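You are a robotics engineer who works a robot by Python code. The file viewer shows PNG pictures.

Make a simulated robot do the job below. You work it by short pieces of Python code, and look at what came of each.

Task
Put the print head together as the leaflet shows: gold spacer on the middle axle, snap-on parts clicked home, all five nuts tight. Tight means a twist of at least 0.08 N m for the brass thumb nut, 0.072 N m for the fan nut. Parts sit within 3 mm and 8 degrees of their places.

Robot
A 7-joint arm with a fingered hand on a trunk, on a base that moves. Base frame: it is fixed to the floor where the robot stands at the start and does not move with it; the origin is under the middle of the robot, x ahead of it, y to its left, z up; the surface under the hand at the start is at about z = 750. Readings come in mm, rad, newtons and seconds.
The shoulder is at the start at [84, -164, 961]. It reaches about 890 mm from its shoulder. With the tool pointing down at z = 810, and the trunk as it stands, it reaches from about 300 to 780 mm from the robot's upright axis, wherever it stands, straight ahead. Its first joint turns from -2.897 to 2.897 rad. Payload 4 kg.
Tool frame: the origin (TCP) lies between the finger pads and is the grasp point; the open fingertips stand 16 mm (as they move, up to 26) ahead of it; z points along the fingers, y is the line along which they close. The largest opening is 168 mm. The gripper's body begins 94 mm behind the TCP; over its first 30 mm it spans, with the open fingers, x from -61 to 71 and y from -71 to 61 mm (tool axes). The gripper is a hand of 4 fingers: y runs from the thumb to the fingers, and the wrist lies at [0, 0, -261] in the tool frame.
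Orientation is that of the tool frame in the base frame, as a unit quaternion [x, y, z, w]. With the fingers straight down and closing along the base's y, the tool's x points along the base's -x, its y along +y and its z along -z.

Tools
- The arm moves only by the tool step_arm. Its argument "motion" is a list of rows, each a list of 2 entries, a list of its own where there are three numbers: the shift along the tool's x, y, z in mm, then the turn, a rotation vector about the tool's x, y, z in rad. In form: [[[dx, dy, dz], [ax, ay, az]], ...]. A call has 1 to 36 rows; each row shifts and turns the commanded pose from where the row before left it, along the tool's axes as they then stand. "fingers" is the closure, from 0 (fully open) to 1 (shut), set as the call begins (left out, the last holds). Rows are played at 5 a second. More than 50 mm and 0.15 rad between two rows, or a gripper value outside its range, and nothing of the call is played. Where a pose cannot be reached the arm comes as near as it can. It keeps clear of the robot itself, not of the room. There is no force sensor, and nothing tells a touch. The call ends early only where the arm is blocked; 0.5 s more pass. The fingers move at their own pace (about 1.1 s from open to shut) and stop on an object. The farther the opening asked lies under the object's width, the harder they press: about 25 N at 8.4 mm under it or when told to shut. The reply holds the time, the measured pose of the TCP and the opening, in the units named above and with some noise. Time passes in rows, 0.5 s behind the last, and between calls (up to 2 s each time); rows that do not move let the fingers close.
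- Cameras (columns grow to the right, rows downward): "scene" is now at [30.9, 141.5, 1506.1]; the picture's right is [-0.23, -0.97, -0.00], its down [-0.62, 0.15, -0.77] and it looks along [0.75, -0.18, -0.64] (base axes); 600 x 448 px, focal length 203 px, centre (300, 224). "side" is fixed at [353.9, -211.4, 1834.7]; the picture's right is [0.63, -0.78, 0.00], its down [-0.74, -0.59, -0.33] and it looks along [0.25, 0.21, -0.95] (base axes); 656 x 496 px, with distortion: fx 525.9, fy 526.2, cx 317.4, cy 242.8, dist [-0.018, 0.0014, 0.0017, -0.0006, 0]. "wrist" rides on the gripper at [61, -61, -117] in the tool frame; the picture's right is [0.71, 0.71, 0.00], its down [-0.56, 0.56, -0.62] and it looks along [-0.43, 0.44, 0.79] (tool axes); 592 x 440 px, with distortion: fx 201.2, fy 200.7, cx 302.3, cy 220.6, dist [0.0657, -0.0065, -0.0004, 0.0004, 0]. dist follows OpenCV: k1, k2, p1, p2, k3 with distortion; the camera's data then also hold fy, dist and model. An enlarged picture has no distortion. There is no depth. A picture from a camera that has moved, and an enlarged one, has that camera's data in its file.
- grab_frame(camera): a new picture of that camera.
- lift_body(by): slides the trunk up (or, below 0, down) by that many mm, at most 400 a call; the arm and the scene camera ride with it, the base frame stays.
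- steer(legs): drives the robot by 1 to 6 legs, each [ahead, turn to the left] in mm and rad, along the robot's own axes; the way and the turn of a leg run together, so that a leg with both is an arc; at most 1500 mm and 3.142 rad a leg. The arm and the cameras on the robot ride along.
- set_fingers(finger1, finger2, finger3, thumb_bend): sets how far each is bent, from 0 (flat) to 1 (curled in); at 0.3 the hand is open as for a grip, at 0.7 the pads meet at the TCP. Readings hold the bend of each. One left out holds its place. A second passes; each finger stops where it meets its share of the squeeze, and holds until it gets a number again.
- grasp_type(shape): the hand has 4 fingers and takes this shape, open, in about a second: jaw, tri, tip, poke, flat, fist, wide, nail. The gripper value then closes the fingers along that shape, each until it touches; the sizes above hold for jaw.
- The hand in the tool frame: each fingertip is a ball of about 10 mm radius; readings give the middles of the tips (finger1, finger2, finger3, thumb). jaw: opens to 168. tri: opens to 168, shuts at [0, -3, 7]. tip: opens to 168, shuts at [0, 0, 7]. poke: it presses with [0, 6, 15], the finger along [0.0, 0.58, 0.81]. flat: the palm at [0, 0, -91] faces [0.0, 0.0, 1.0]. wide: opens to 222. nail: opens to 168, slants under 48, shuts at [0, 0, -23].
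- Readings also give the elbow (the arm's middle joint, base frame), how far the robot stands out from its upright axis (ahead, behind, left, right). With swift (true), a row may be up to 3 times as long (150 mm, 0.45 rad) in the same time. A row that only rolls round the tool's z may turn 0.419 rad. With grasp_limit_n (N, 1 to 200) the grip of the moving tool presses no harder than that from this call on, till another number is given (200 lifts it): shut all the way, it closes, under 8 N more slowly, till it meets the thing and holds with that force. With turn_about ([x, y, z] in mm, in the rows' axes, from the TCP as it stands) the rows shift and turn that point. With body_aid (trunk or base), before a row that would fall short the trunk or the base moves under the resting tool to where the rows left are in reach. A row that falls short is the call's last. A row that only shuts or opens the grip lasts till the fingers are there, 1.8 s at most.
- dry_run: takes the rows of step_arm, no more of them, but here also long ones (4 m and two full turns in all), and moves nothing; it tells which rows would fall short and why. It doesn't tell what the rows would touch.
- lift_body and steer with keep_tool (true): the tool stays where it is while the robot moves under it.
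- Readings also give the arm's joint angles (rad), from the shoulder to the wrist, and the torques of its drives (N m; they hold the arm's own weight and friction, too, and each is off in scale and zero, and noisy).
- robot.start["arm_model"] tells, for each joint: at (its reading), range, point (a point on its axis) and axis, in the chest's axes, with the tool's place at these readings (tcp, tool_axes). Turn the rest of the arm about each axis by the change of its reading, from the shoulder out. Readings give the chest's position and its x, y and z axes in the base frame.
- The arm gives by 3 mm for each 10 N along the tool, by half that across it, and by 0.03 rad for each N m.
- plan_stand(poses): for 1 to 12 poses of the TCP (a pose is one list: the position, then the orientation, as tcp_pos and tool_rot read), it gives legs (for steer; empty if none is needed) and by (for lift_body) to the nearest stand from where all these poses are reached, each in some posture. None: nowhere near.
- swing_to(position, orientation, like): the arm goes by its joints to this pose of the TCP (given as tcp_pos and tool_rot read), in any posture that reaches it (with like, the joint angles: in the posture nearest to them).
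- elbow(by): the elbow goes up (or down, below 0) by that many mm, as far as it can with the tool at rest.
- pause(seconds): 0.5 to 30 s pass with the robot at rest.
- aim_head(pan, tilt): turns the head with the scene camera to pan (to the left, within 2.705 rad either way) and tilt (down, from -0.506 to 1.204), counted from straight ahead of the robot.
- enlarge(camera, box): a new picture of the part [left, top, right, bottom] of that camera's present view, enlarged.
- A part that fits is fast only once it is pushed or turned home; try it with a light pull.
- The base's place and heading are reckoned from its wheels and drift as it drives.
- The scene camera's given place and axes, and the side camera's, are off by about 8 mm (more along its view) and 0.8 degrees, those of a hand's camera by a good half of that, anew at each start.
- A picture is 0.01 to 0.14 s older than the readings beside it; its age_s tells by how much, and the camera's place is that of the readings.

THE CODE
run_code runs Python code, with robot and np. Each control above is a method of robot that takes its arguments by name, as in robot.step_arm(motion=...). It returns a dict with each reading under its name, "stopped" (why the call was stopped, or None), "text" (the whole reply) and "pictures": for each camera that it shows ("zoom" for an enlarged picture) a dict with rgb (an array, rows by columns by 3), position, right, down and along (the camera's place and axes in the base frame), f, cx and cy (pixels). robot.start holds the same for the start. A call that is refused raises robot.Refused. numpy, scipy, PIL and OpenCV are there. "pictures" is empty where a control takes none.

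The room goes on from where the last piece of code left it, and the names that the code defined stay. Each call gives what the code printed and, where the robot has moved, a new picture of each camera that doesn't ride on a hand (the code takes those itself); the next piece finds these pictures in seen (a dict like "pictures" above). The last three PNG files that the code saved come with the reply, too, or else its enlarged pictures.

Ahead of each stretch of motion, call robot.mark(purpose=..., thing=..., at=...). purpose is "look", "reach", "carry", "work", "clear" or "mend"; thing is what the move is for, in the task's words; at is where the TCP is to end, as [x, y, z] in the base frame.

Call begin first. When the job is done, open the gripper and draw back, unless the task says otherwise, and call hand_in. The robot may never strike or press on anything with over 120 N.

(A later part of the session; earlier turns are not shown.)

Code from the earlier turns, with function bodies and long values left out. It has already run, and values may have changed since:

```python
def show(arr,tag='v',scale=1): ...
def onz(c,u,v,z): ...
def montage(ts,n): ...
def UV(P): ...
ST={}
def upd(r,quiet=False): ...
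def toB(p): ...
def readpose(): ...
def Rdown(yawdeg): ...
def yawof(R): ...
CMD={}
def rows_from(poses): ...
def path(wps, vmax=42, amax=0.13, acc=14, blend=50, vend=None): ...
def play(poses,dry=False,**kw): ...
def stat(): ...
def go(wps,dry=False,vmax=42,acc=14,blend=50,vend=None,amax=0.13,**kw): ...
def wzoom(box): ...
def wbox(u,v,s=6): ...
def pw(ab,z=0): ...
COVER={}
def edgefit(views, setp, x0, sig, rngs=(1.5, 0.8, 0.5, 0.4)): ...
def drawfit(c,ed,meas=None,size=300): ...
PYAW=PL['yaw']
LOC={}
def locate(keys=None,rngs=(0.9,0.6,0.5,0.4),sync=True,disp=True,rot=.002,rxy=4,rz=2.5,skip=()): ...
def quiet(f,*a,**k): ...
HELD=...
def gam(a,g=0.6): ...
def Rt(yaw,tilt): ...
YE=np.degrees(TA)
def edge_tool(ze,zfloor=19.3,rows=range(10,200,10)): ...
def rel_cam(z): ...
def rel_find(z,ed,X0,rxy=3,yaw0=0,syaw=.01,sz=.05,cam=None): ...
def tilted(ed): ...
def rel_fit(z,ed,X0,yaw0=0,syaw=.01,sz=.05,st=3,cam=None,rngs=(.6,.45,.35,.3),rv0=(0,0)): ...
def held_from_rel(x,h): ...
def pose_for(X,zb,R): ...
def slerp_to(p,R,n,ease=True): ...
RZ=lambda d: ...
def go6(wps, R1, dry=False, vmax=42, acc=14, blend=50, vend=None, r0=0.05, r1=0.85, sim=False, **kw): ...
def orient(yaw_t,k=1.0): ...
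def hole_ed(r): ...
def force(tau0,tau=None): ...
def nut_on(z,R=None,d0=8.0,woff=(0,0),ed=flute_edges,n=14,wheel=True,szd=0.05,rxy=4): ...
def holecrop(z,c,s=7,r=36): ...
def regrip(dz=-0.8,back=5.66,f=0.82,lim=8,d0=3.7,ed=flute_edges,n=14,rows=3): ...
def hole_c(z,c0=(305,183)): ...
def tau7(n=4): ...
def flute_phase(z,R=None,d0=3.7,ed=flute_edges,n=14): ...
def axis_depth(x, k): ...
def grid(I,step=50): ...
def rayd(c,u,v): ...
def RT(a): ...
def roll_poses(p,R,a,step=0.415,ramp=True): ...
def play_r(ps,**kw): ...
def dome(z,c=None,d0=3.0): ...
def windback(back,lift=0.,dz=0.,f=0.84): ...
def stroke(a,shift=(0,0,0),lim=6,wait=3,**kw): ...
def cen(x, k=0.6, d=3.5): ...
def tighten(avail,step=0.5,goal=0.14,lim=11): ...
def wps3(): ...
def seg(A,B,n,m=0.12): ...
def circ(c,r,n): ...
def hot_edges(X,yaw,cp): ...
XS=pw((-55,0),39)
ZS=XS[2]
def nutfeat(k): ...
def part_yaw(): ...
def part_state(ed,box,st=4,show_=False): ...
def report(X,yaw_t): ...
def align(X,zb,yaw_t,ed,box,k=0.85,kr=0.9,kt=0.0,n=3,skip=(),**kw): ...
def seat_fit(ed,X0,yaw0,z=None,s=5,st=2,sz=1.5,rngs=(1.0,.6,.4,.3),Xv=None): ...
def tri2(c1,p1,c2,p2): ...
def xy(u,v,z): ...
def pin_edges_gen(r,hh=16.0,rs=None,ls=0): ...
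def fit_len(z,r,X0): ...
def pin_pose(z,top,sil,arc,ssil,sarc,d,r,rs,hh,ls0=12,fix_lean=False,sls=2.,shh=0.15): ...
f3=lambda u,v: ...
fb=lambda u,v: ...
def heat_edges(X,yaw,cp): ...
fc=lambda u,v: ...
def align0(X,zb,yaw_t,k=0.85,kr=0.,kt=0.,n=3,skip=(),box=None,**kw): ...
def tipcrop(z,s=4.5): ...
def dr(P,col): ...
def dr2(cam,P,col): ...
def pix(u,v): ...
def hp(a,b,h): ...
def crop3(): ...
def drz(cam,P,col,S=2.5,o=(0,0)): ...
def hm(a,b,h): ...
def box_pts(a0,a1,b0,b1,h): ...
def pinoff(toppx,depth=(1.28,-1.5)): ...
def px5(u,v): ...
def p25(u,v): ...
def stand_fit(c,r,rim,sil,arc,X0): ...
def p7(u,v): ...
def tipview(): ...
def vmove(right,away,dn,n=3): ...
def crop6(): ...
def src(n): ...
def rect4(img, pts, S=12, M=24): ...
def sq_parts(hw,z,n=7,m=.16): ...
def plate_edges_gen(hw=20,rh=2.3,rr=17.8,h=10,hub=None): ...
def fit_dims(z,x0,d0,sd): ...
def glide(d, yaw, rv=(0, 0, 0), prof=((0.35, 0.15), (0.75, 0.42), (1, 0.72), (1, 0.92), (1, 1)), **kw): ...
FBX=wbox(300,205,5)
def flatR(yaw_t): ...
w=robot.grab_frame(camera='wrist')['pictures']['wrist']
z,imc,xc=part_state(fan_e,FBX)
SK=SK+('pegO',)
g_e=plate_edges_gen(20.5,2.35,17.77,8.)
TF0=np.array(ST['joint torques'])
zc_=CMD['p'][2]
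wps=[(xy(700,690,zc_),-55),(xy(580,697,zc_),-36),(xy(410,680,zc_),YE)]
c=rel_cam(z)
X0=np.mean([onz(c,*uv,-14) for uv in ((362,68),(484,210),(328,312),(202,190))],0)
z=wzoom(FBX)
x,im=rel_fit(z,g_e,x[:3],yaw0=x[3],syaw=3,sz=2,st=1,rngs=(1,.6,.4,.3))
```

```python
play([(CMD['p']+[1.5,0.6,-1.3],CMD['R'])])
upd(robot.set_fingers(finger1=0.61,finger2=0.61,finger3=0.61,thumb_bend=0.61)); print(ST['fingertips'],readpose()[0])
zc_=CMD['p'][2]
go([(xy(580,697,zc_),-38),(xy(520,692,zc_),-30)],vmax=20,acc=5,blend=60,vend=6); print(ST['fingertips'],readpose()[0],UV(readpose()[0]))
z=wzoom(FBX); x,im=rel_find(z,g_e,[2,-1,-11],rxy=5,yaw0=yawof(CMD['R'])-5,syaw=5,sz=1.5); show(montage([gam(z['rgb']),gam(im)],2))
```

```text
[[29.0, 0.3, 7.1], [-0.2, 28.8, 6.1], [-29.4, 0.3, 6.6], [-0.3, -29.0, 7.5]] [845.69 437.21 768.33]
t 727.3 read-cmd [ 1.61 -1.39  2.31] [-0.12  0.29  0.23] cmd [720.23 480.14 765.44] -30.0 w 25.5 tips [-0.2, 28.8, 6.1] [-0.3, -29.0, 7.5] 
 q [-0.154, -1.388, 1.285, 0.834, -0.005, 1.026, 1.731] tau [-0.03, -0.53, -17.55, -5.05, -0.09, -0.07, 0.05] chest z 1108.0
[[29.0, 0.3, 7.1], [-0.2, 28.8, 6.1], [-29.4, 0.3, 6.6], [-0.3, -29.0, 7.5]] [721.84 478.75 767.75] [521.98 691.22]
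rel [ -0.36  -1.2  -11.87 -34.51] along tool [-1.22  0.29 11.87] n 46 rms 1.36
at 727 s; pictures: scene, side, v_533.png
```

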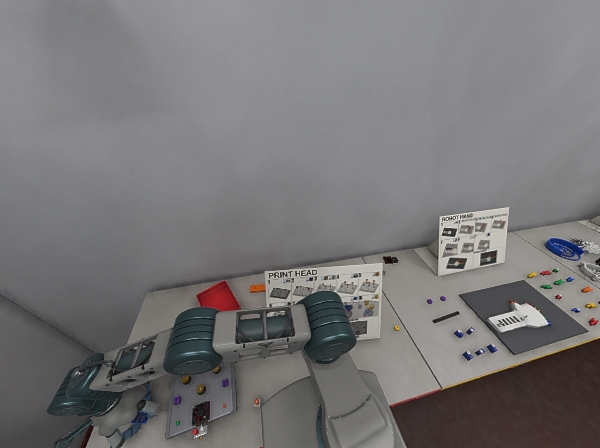

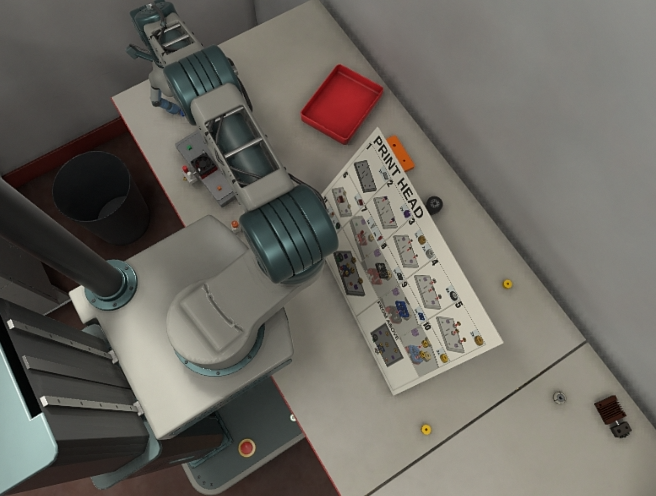

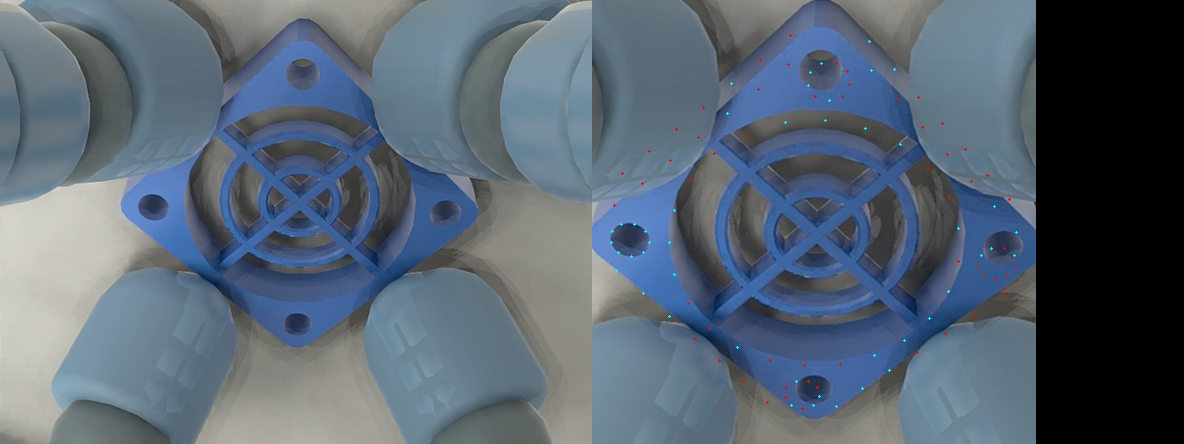

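```python
def gfind(z,ed,X0,yaws,rxy=4,st=1,sz=1.5):
    best=None; c=rel_cam(z)
    for yw in yaws:
        x,_=quiet(rel_find,z,ed,X0,rxy=rxy,yaw0=yw,syaw=5,sz=sz); st_={}; et=tilted(ed)
        def setp(x): st_['x']=x
        e=lambda cp: et(st_['x'][:3],st_['x'][3],cp,st_['x'][4:6])
        x,s,meas=edgefit([((lambda x:c),e,False)],setp,np.r_[x,0,0],np.array([1,1,sz,5,st,st]),rngs=(1,.6,.4,.3)); r=np.sqrt(np.mean(s.fun[6:]**2)); n=meas[0][2].sum()
        if best is None or r/n<best[0]: best=(r/n,x,drawfit(c,e,meas[0],444),r,n)
    print('rel',best[1].round(2),'along tool',(Rdown(yawof(CMD['R'])).T@best[1][:3]).round(2),'rms',best[3].round(2),'n',best[4]); return best[1],best[2]
x,im=gfind(z,g_e,[0,0,-11],(-31,))
zc_=CMD['p'][2]-np.clip(-x[2]-10.8,-1,1)
go([(xy(460,686,zc_),-22),(xy(408,682,zc_),YE)],vmax=20,acc=5,blend=60,vend=4); print(ST['fingertips'],readpose()[0],UV(readpose()[0]))
z=wzoom(FBX); x,im=gfind(z,g_e,[0,0,-11],(-26,-20,-14))
ze=wzoom(wbox(310,130,4)); E=edge_tool(ze,-x[2]+8); print(E[::3,0,:2].round(2)); show(montage([gam(ze['rgb']),gam(z['rgb']),gam(im)],3))
```

```text
rel [ -0.56   0.78 -10.52 -31.29   0.23  -0.41] along tool [ 0.39 -0.87 10.52] rms 0.48 n 68
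t 729.7 read-cmd [-0.06 -0.38  3.33] [0.08 0.15 0.34] cmd [611.26 507.89 765.72] -19.4 w 25.1 tips [-0.2, 28.8, 6.1] [-0.2, -27.2, 6.6] 
 q [-0.173, -1.585, 1.25, 0.901, -0.007, 0.99, 1.766] tau [-0.04, -0.24, -17.09, -5.14, -0.17, -0.01, 0.02] chest z 1108.0
[[29.0, 0.3, 7.1], [-0.2, 28.8, 6.1], [-28.3, 0.4, 6.3], [-0.2, -27.2, 6.6]] [611.2  507.51 769.05] [408.07 681.62]
rel [ -0.24   0.8  -10.8  -19.56  -0.07  -0.19] along tool [ 0.68 -0.49 10.8 ] rms 0.4 n 64
[[ 79.4  -31.87]
 [ 74.32 -31.9 ]
 [ 69.16 -31.82]
 [ 63.68 -31.85]
 [ 58.   -31.87]
 [ 52.08 -31.9 ]
 [ 46.03 -31.82]]
at 730 s; pictures: scene, side, v_534.png
```

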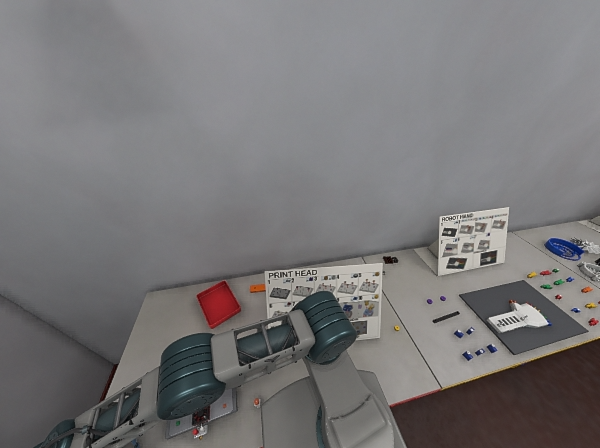

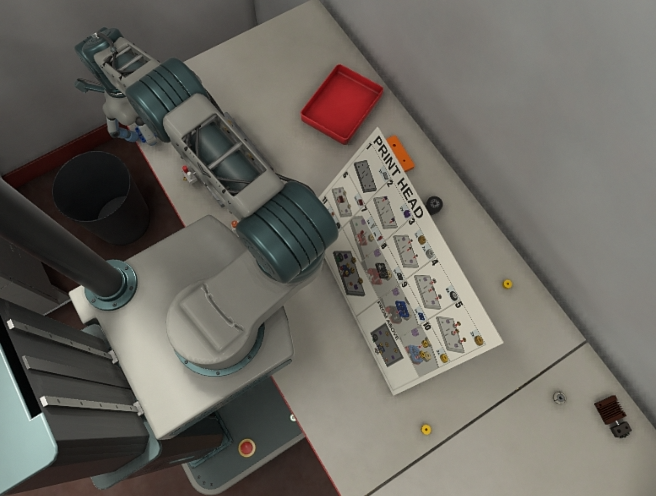

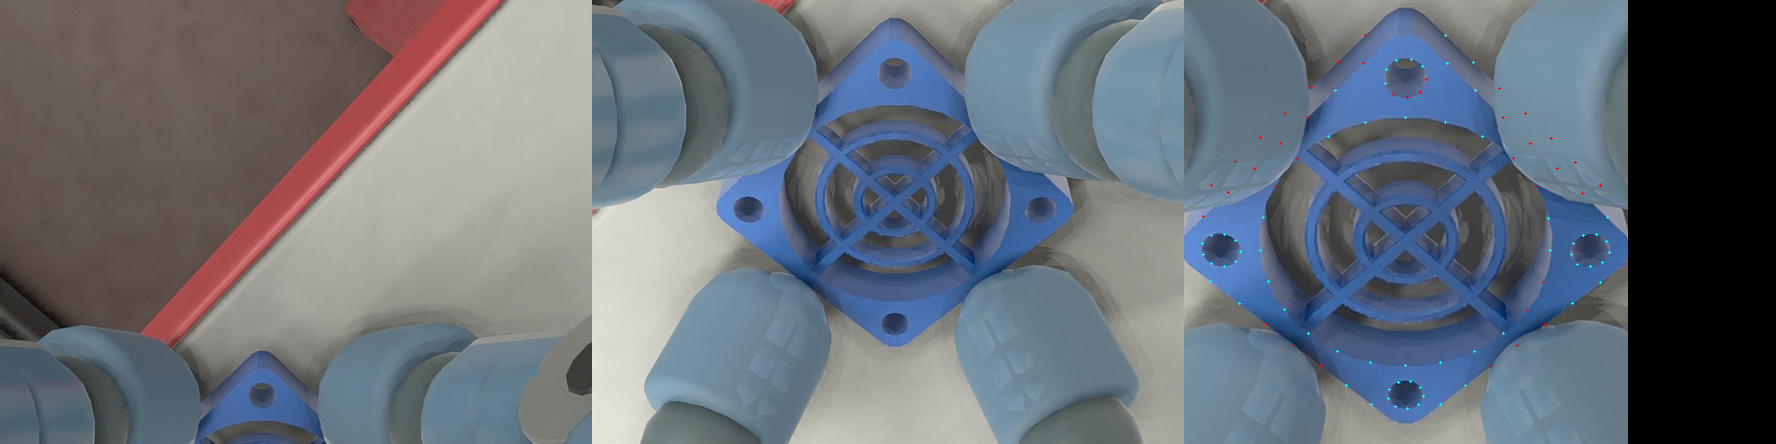

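```python
ay=Rdown(YE)[:,1]; ax_=Rdown(YE)[:,0]; p0=CMD['p'].copy(); R=CMD['R']
play([(p0-ay*d,R) for d in (3,8,13,17,19)]); stat()
z=wzoom(FBX); x,im=gfind(z,g_e,[0,0,-10.8],(-20,)); ze=wzoom(wbox(330,150,4)); E=edge_tool(ze,-x[2]+8); print(E[::3,0,:2].round(2))
GC=CMD['p']+x[:3]; GY=x[3]; TL=-10.
robot.mark(purpose='reach',thing='fan guard',at=list(toB(GC+[0,0,4.5])))
p0=CMD['p'].copy()
play([(p0+ay*.8+[0,0,h],R) for h in (3,9,15)])
Rg=Rt(GY,TL); pe=GC-Rg@np.array([0,0,7.])*[1,1,0]+[0,0,4.55]
play(slerp_to(pe+[0,0,22],Rg,4),fingers=0.70,grasp_limit_n=25); stat(); print(ST['fingertips'])
z=wzoom(wbox(298,195,5)); x,im=gfind(z,g_e,GC-CMD['p'],(GY,)); show(montage([gam(ze['rgb']),gam(z['rgb']),gam(im)],3))
```

```text
t 731.2 read-cmd [ 0.96 -1.11  2.64] [0.18 0.22 0.24] cmd [593.33 514.2  765.72] -19.4 w 25.6 tips [-0.2, 28.8, 6.1] [1.0, -28.9, 6.6] 
 q [-0.199, -1.595, 1.25, 0.902, -0.009, 0.988, 1.801] tau [-0.81, 0.16, -16.88, -5.65, -0.12, 0.04, 0.07] chest z 1108.0
rel [ -0.84   0.7  -10.82 -18.89  -0.07  -0.25] along tool [ 0.38 -1.02 10.82] rms 0.31 n 73
[[ 84.93 -12.85]
 [ 79.28 -12.94]
 [ 73.51 -12.92]
 [ 67.5  -12.9 ]
 [ 61.25 -12.88]
 [ 54.72 -12.86]
 [ 47.92 -12.84]]
t 733.5 read-cmd [-0.36 -1.23  2.71] [-0.13  0.4   0.4 ] cmd [591.35 515.29 781.45] -18.9 w 49.0 tips [0.1, 34.2, 7.8] [-0.2, -35.2, 7.6] 
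 q [-0.29, -1.637, 1.223, 0.913, 0.318, 1.045, 1.646] tau [-0.04, 0.22, -17.41, -5.14, 0.37, -0.06, -0.01] chest z 1108.0
[[122.7, -0.2, -12.3], [0.1, 34.2, 7.8], [-124.1, -0.4, -12.5], [-0.2, -35.2, 7.6]]
rel [  1.8    0.41 -26.77 -19.12   0.26  -0.42] along tool [ 0.97  1.57 26.77] rms 0.38 n 95
at 734 s; pictures: scene, side, v_535.png
```

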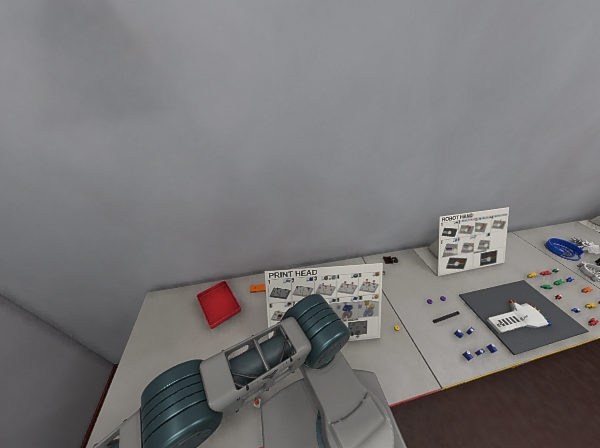

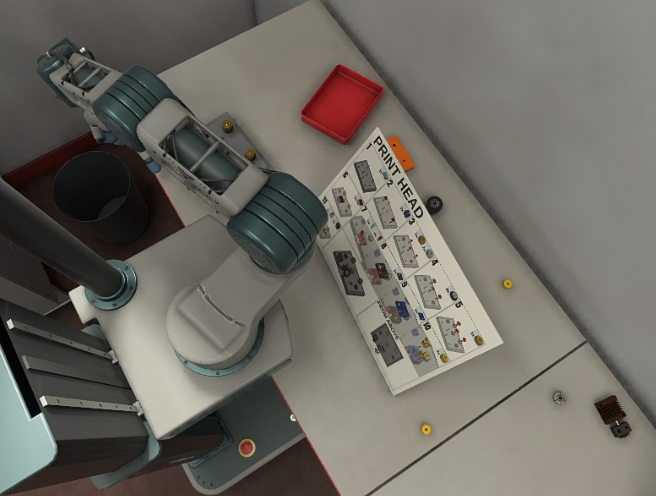

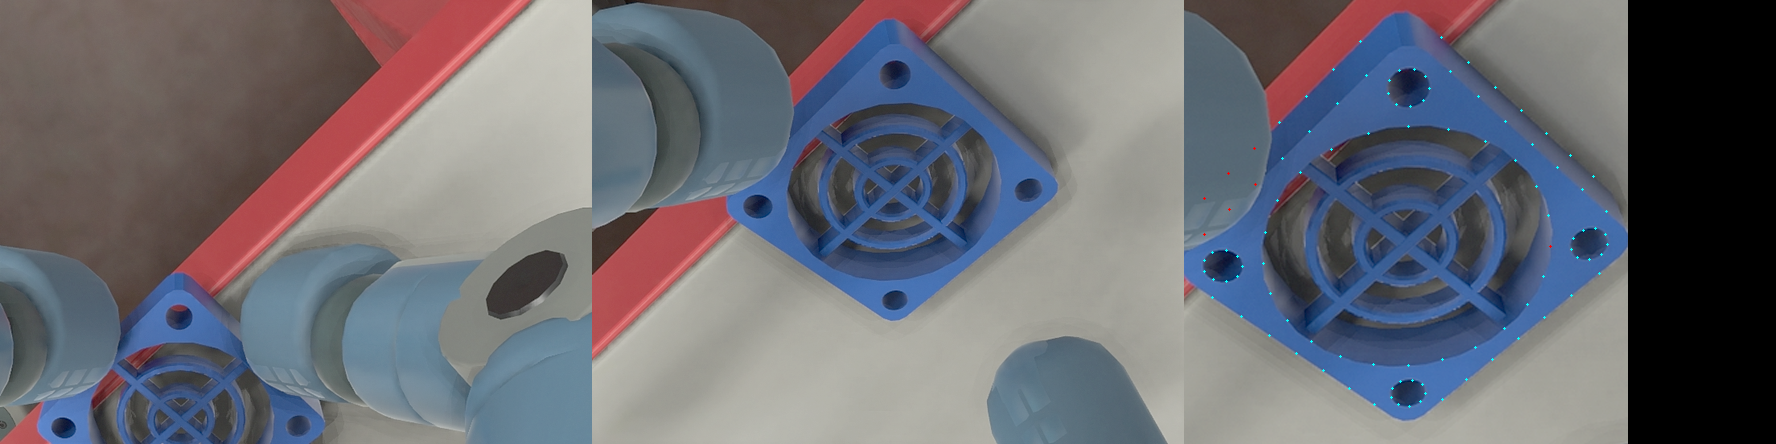

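```python
p0=CMD['p'].copy(); d=x[:3]-Rg@np.array([0,0,7.])*[1,1,0]+[0,0,4.7]; print(d)
play([(p0+[d[0]*a,d[1]*a,d[2]*b],Rg) for a,b in ((.5,.15),(1,.45),(1,.75),(1,.94),(1,1))]); stat(); TF0=np.array(ST['joint torques'])
z=wzoom(FBX); x,im=gfind(z,g_e,[1.1,-.4,-4.7],(GY,),rxy=3); show(montage([gam(z['rgb']),gam(im)],2)); print(ST['fingertips'])
```

```text
[  0.65   0.8  -22.07]
t 734.8 read-cmd [ 1.19 -2.3   2.68] [-0.25  0.17  0.3 ] cmd [592.   516.09 759.38] -18.9 w 49.0 tips [0.1, 34.2, 7.8] [-0.2, -35.2, 7.6] 
 q [-0.309, -1.618, 1.272, 0.904, 0.304, 1.007, 1.663] tau [-0.22, -0.07, -17.3, -5.36, 0.24, -0.06, 0.05] chest z 1108.0
rel [  1.07   0.09  -4.37 -19.04   0.3   -0.13] along tool [0.43 0.99 4.37] rms 0.22 n 96
[[122.7, -0.2, -12.3], [0.1, 34.2, 7.8], [-124.1, -0.4, -12.5], [-0.2, -35.2, 7.6]]
at 735 s; pictures: scene, side, v_536.png
```

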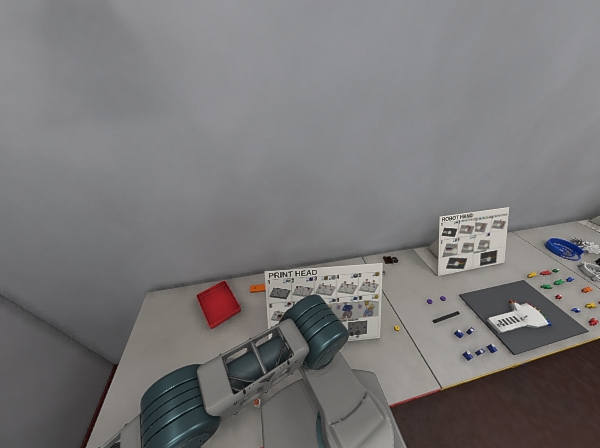

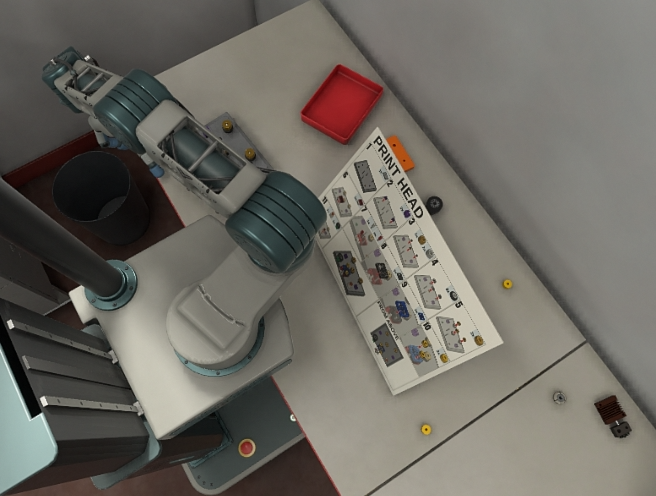

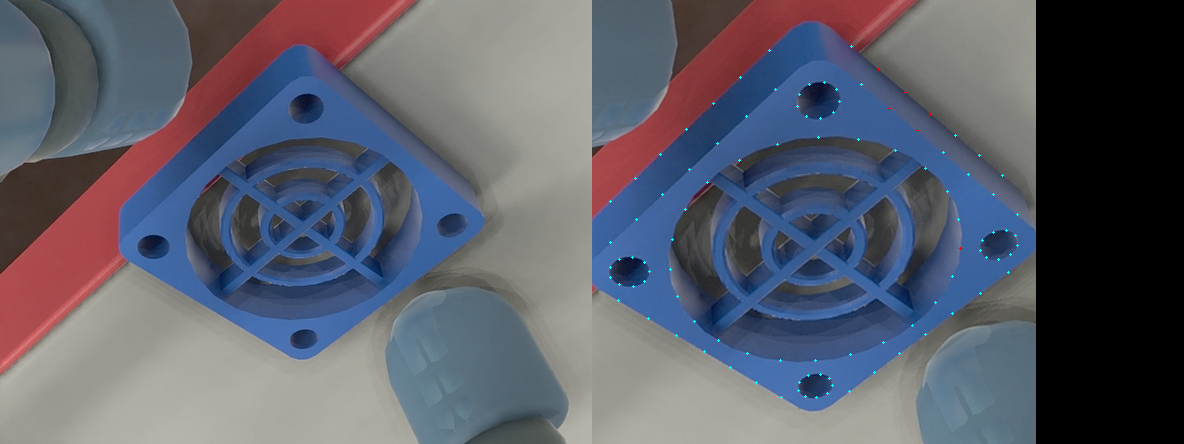

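```python
p=CMD['p'].copy()
play([(p,Rg)]*9,fingers=1.0,grasp_limit_n=4.5); stat(); print(ST['fingertips'],force(TF0).round(2))
za=wzoom(FBX); xa,ima=rel_fit(za,g_e,x[:3],yaw0=x[3],syaw=2,sz=1,st=3,rngs=(1.5,1,.6,.4,.3)); show(montage([gam(za['rgb']),gam(ima)],2))
```

```text
t 737.4 read-cmd [ 1.19 -2.2   2.78] [-0.25  0.17  0.3 ] cmd [592.   516.09 759.38] -18.9 w 37.7 tips [0.2, 29.2, 6.6] [0.5, -27.0, 6.0] 
 q [-0.309, -1.618, 1.272, 0.904, 0.304, 1.007, 1.663] tau [-0.23, -0.06, -17.16, -5.21, 0.29, 0.01, 0.03] chest z 1108.0
[[105.1, 0.1, 0.9], [0.2, 29.2, 6.6], [-105.0, -0.5, 0.5], [0.5, -27.0, 6.0]] [-0.12  0.32  0.02 -0.02]
rel [  1.66  -0.37  -4.11 -19.03   0.64   1.02] n 83 rms 0.4
at 737 s; pictures: scene, side, v_537.png
```

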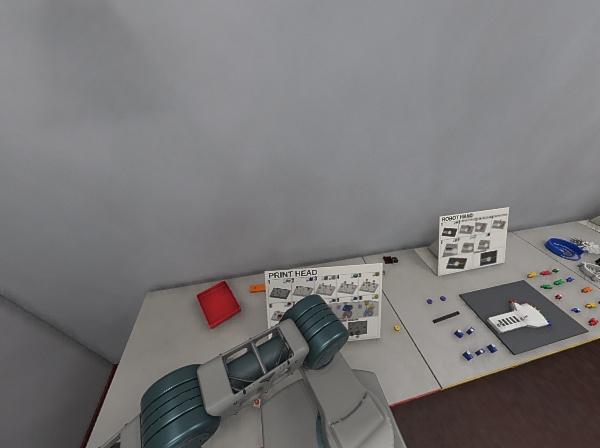

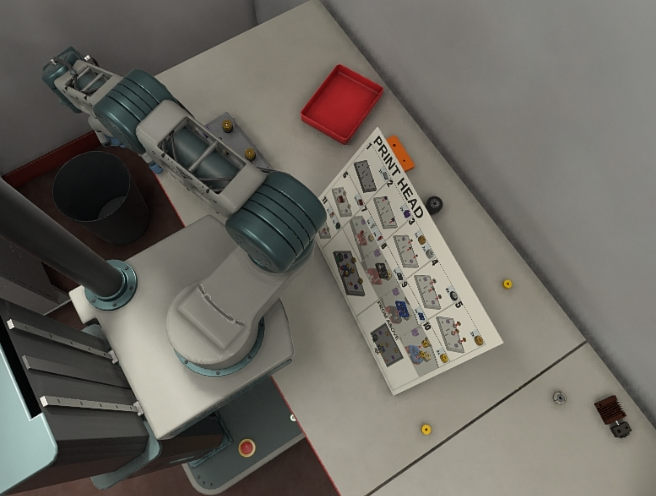

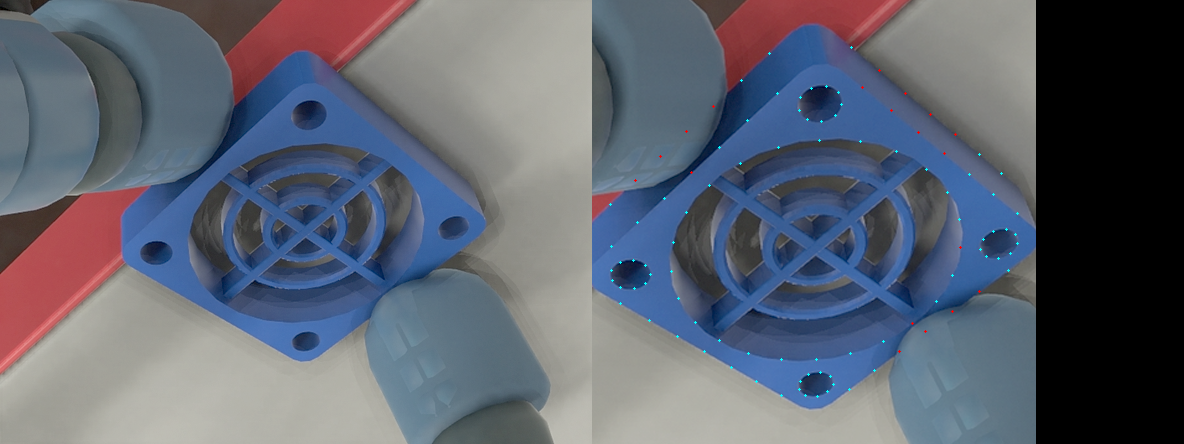

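```python
robot.mark(purpose='carry',thing='fan guard',at=list(toB(pw((-55,0),35))))
play([(p+[0,0,d]+ay*e,Rg) for d,e in ((1.2,0),(3,0),(5.5,.5),(8.5,1.5),(11,3))]); stat(); print(ST['fingertips'],force(TF0).round(2))
zb=wzoom(FBX); xb,imb=rel_fit(zb,g_e,xa[:3],yaw0=xa[3],syaw=2,sz=1,st=4,rngs=(1.5,1,.6,.4,.3),rv0=xa[4:6]); show(montage([gam(zb['rgb']),gam(imb)],2))
```

```text
t 738.8 read-cmd [3.36 0.19 2.38] [-0.25  0.17  0.3 ] cmd [594.83 515.1  770.38] -18.9 w 37.7 tips [0.2, 29.2, 6.6] [0.5, -27.0, 6.0] 
 q [-0.305, -1.613, 1.25, 0.909, 0.312, 1.023, 1.646] tau [-0.01, -0.68, -17.47, -4.98, 0.34, 0.03, 0.03] chest z 1108.0
[[105.1, 0.1, 0.9], [0.2, 29.2, 6.6], [-105.0, -0.5, 0.5], [0.5, -27.0, 6.0]] [ 0.11  0.66 -0.42 -0.02]
rel [  1.68  -0.33  -4.1  -19.     0.73   1.22] n 77 rms 0.27
at 739 s; pictures: scene, side, v_538.png
```

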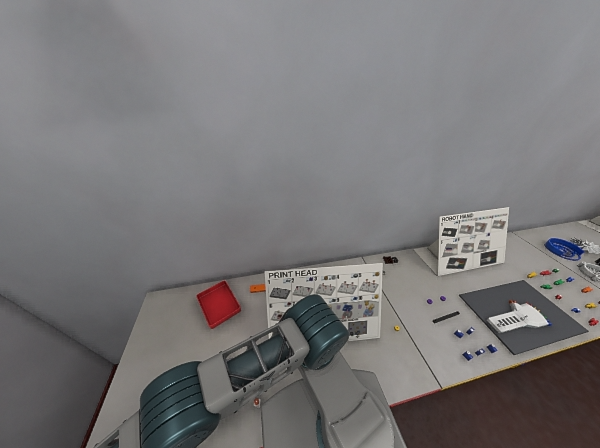

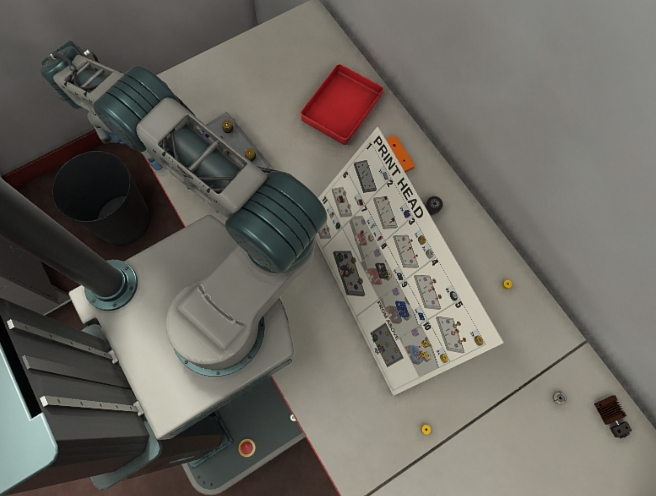

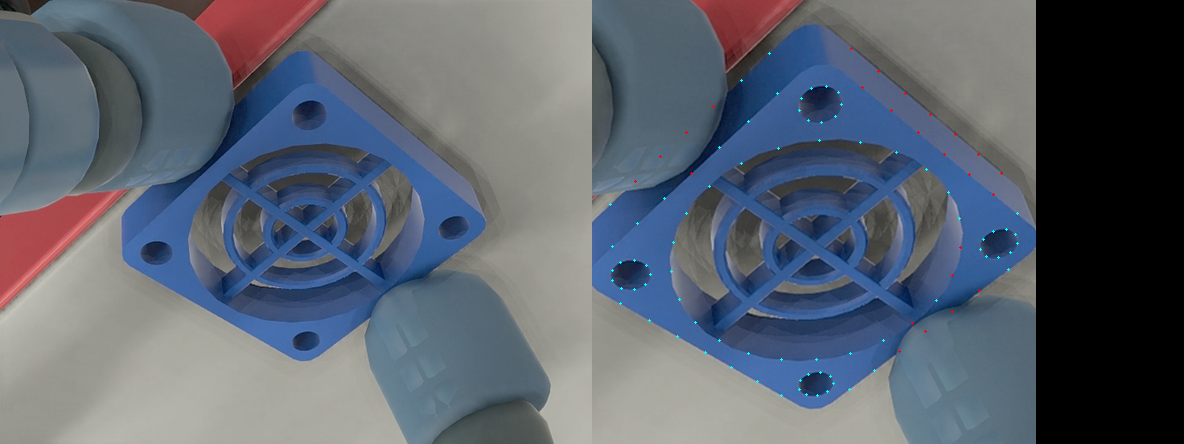

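```python
held_from_rel(xb,8.0); YP_=PYAW+90
R1=orient(YP_); tp=pose_for(XS,ZS+8,R1); print(yawof(R1),R1[:,2],tp); p=CMD['p']
wps=[p+ay*14+[0,0,45],xy(440,620,850),np.r_[tp[:2],850],tp]
ps=go6(wps,R1,dry=True,vmax=26,acc=6,blend=40,vend=3,r0=0.12,r1=0.85); print(len(ps))
print(robot.dry_run(motion=rows_from(ps+[(tp-[0,0,25],R1)]))['text'])
```

```text
76.0852442717642 [ 0.05  0.19 -0.98] [620.9  325.51 832.86]
sim: end q [ 0.5  -2.09  0.67  1.8  -0.01  0.47 -0.06] err 0.0 min clearance (arm-leaf, arm-wall, hand-leaf, hand-wall) [244. 403. 192. 354.] at end [244. 403. 192. 354.]
every row is in reach
fingertips at the last pose, as now bent (base frame): [[520.0, 354.0, 835.0], [629.0, 358.0, 835.0], [724.0, 304.0, 836.0], [616.0, 304.0, 825.0]]
21
every row is in reach
fingertips at the last pose, as now bent (base frame): [[520.0, 354.0, 810.0], [629.0, 358.0, 810.0], [724.0, 304.0, 811.0], [616.0, 304.0, 800.0]]
at 739 s; pictures: scene, side
```

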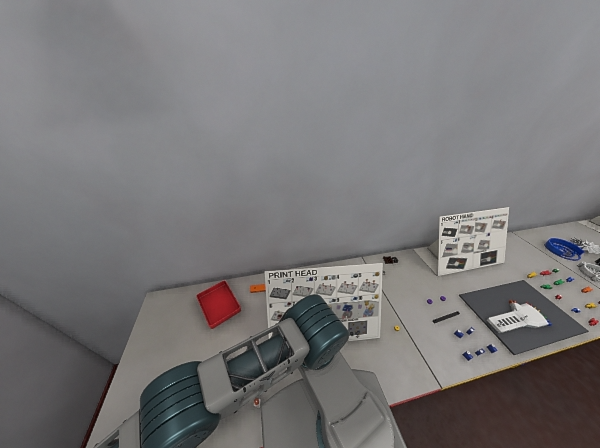

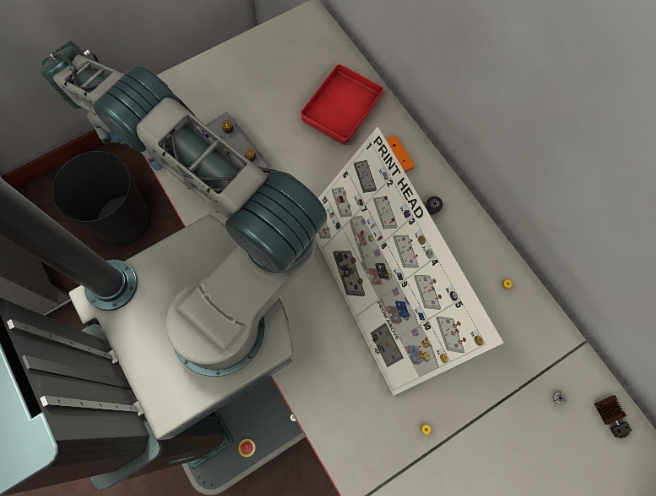

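```python
OBST=[(pw((-94,8.5),0),5,34),(pw((-94,-8.5),0),4,34),(pw((-39,16),0),2,39),(pw((-71,-16),0),2,39),(pw((0,0),0),12,31),(pw((40,45),0),12,31),(pw((40,-45),0),12,31),(pw((-3,68),0),11,16),(pw((-3,-68),0),11,16),(pw((-55,0),0),30,22),(pw((-97,0),0),19,12)]
def tipclear(ps,tips=None,r=13):
    tips=np.array(tips if tips is not None else ST['fingertips']); out=[]
    for p_,R_ in ps:
        T=p_+tips@R_.T; m=[]
        for t_ in T:
            ds=[np.hypot(max(0,np.linalg.norm(t_[:2]-X[:2])-rr),max(0,t_[2]-X[2]-h)) for X,rr,h in OBST]
            q=RZ(-PYAW)@(t_-pw((0,0),0)); ds.append(np.linalg.norm([max(0,-78-q[0],q[0]-66),max(0,abs(q[1])-95),max(0,q[2])])); m.append(min(ds)-r)
        out.append(m)
    return np.array(out).min(0).round(0)
print(tipclear(ps)); assert tipclear(ps).min()>8
play(ps); stat(); TF0=np.array(ST['joint torques']); print(ST['fingertips'])
w=robot.grab_frame(camera='wrist')['pictures']['wrist']
z,imc,xc=part_state(g_e,FBX); print(xc.round(2)); show(montage([gam(w['rgb']),gam(z['rgb']),gam(imc)],3))
LOC['bias']=np.array([-2.,0,0]); SK=('axM','axL','axR','heat','stB','stA'); locate(sync=False,disp=True,rxy=7,skip=SK); report(XS,YP_)
```

```text
[50. 14. 19.  6.]
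Traceback (most recent call last):
  File "code393", line 11, in <module>
    print(tipclear(ps)); assert tipclear(ps).min()>8
                                ^^^^^^^^^^^^^^^^^^^^
AssertionError
at 739 s; pictures: none, as the robot has not moved
```

```python
print(tipclear(ps[:-3]))
play(ps); stat(); TF0=np.array(ST['joint torques']); print(ST['fingertips'])
w=robot.grab_frame(camera='wrist')['pictures']['wrist']
z,imc,xc=part_state(g_e,FBX); print(xc.round(2)); show(montage([gam(w['rgb']),gam(z['rgb']),gam(imc)],3))
LOC['bias']=np.array([-2.,0,0]); SK=('axM','axL','axR','heat','stB','stA'); locate(sync=False,disp=True,rxy=7,skip=SK); report(XS,YP_)
```

```text
[61. 31. 19. 13.]
t 744.1 read-cmd [3.32 0.46 2.22] [-0.38  0.37 -0.15] cmd [620.9  325.51 832.86] 76.1 w 35.6 tips [0.2, 29.2, 6.6] [0.5, -26.6, 7.2] 
 q [0.476, -2.065, 0.651, 1.799, -0.016, 0.501, -0.063] tau [-0.73, 0.11, -13.32, -4.63, -0.03, -0.16, 0.03] chest z 1103.3
[[105.2, 0.9, 2.3], [0.2, 29.2, 6.6], [-105.4, 0.5, 2.5], [0.5, -26.6, 7.2]]
[ 0.13  1.51 -4.65 75.93  0.24  0.01]
sight [621.14 326.5  835.  ] yaw 75.75 tilt [ 2.62 10.6 ] | -cmd [0.24 1.   2.13] -0.34 | -read [-3.08  0.54 -0.09] 
   fix [-1.46  1.28  0.5  -0.06  0.06 -0.22] sd [0.25 0.27 0.32] {'pegG': 12, 'pegO': 30, 'clipR': 17, 'clipL': 47, 'nutM': 35, 'nutL': 36} rms 1.03
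off [0.04 0.68 9.53] yaw -0.25 lean [0.5 0.1] rms 1.03 F [0. 0. 0. 0.] in hand [0.26 0.55 4.86]
at 744 s; pictures: scene, side, v_539.png, loc_540.png
```

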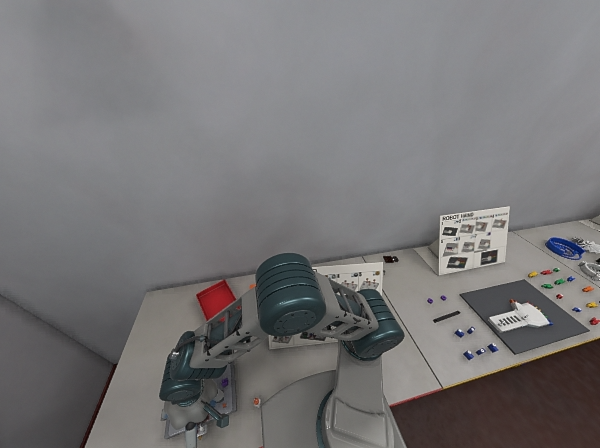

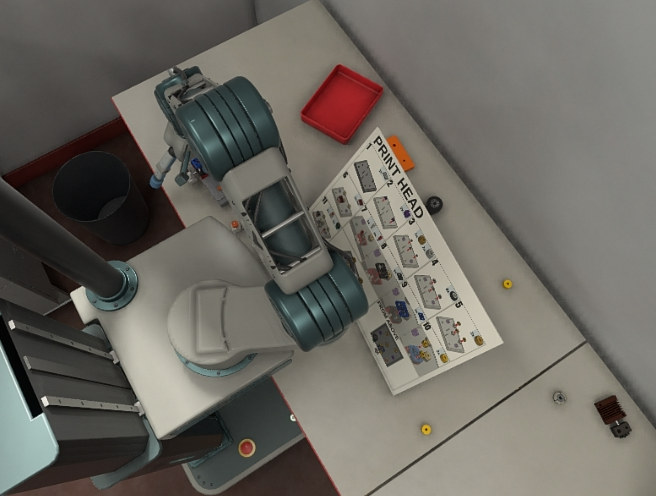

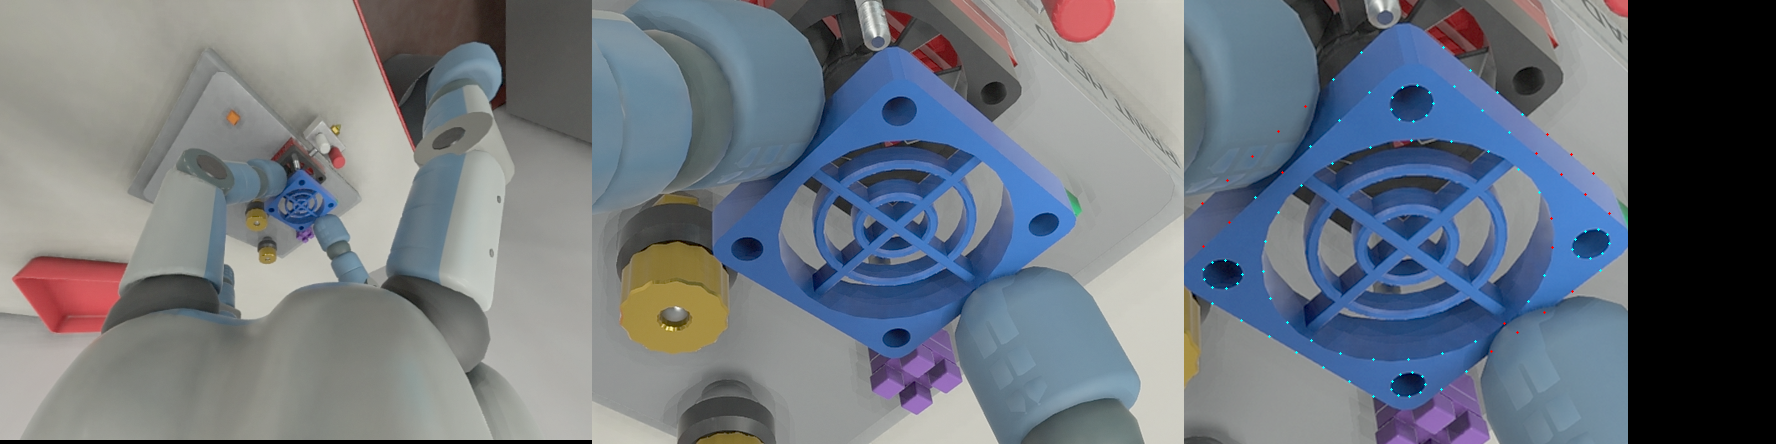

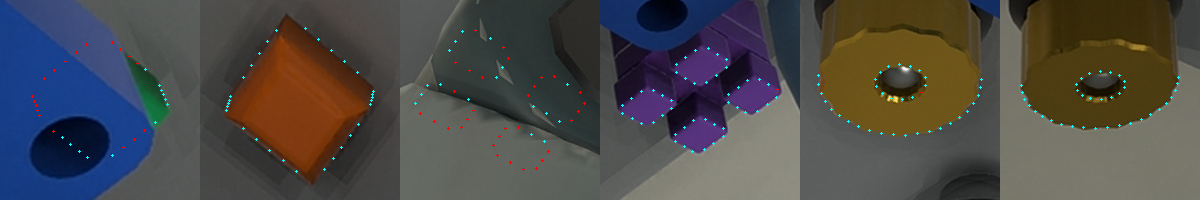

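```python
SK=('axM','axL','axR','heat','stA','pegG','clipR','nutR'); COVER['stB']=24; COVER['stA']=24
quiet(locate,sync=False,disp=False,skip=SK); report(XS,YP_)
z,im=align(XS,ZS+1.0,YP_,g_e,FBX,skip=SK,n=4); show(montage([gam(z['rgb']),gam(im)],2)); print(ST['grip_width'],ST['fingertips'])
```

```text
off [-0.05  0.75  9.64] yaw -0.29 lean [0.4 0.2] rms 0.89 F [0. 0. 0. 0.] in hand [0.26 0.55 4.86]
off [-0.67 -0.01 -0.04] yaw 0.22 lean [0.3 0.3] rms 0.9 F [-0.26 -0.48  0.31  0.02] in hand [0.24 0.65 4.98]
35.7 [[105.2, 0.9, 2.3], [0.2, 29.2, 6.6], [-105.4, 0.5, 2.5], [0.5, -26.6, 7.2]]
at 745 s; pictures: scene, side, loc_541.png, loc_542.png, v_543.png
```

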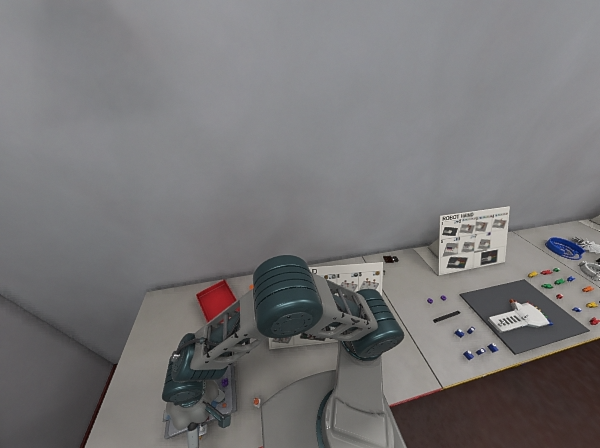

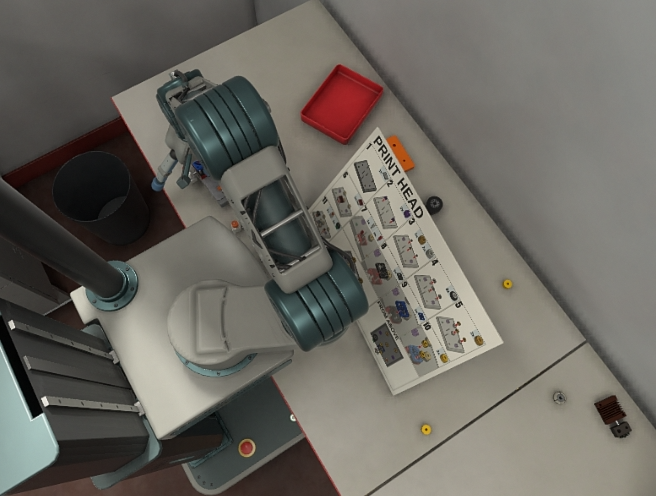

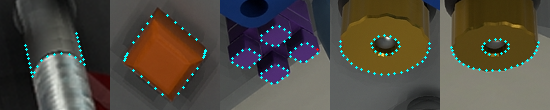

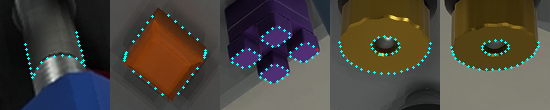

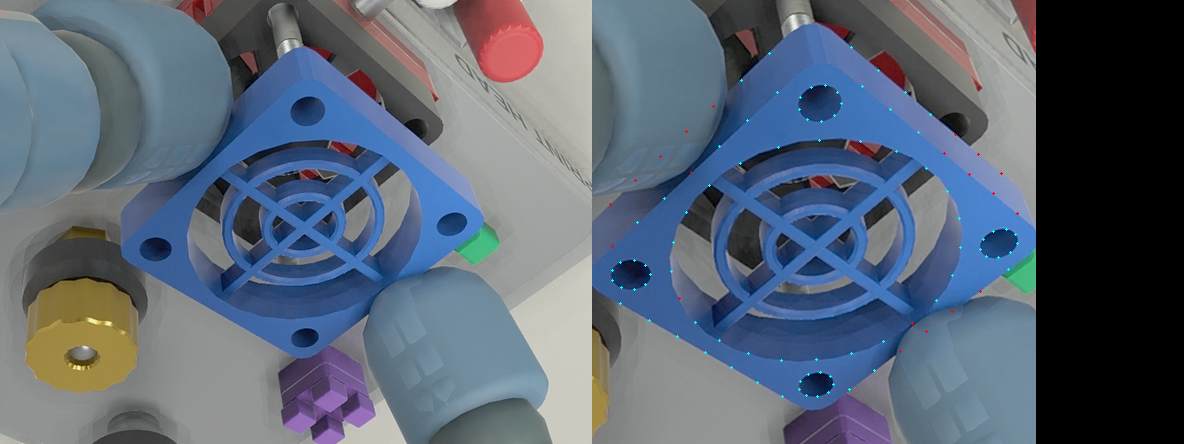

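```python
SK=SK+('stB',)
z,im=align(XS,ZS-3.5,YP_,g_e,FBX,skip=SK,k=0.8); show(montage([gam(z['rgb']),gam(im)],2)); print(ST['grip_width'],ST['fingertips'])
```

```text
off [-0.58  0.12 -2.98] yaw 0.22 lean [ 0.3 -0.1] rms 0.98 F [-0.15 -0.29  0.49  0.01] in hand [0.24 0.42 4.89]
35.7 [[105.2, 0.9, 2.3], [0.2, 29.2, 6.6], [-105.4, 0.5, 2.5], [0.5, -26.6, 7.2]]
at 746 s; pictures: scene, side, loc_544.png, v_545.png
```

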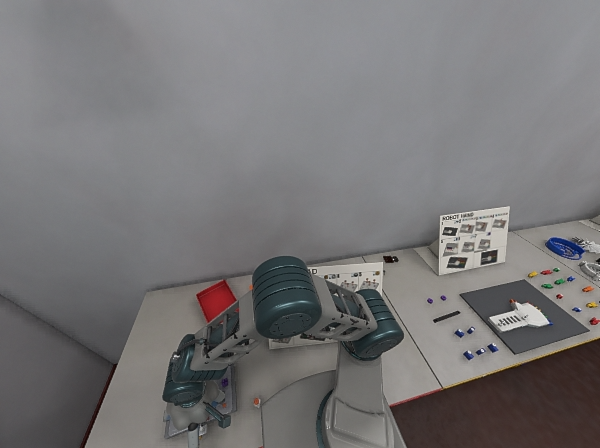

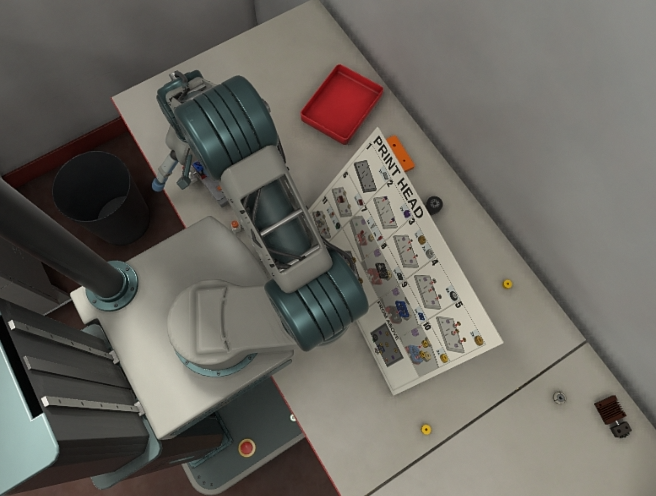

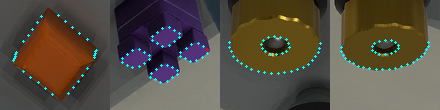

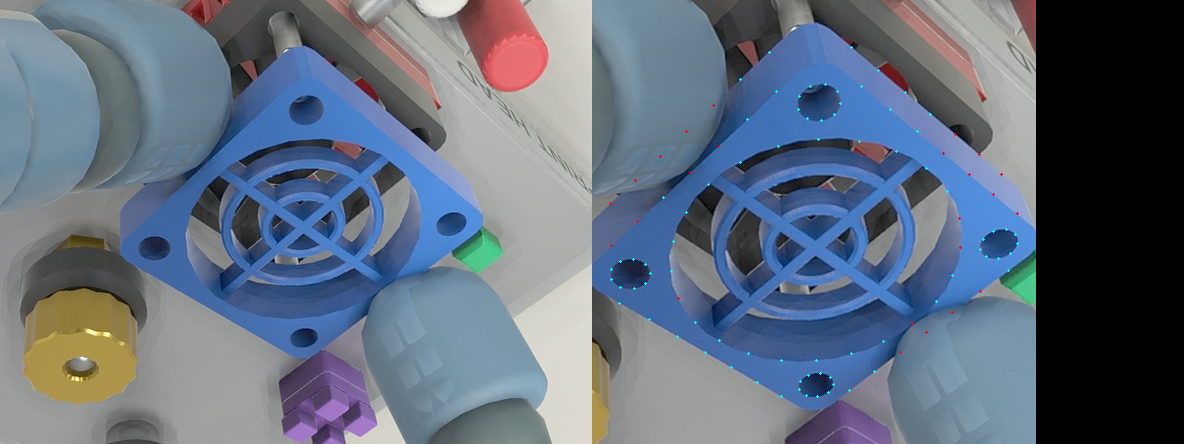

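```python
for zb_,n_ in ((-10,3),(-16.6,4)):
    z,im=align(XS,ZS+zb_,YP_,g_e,FBX,skip=SK,k=0.7,n=n_)
    F=force(TF0); a=LOC['R']@HELD['axis']
    if F[2]>2.5 or np.degrees(np.hypot(*a[:2]))>2.5: break
show(montage([gam(z['rgb']),gam(im)],2))
```

```text
off [ 0.55  0.02 -9.94] yaw -0.19 lean [-0.  -0.7] rms 0.99 F [-0.5  -0.14  1.   -0.01] in hand [0.25 0.44 4.98]
off [  0.17  -0.68 -16.64] yaw -0.31 lean [-0.6 -0.3] rms 0.84 F [-0.14 -0.06  0.97  0.  ] in hand [0.25 0.43 5.02]
at 748 s; pictures: scene, side, loc_546.png, loc_547.png, v_548.png
```

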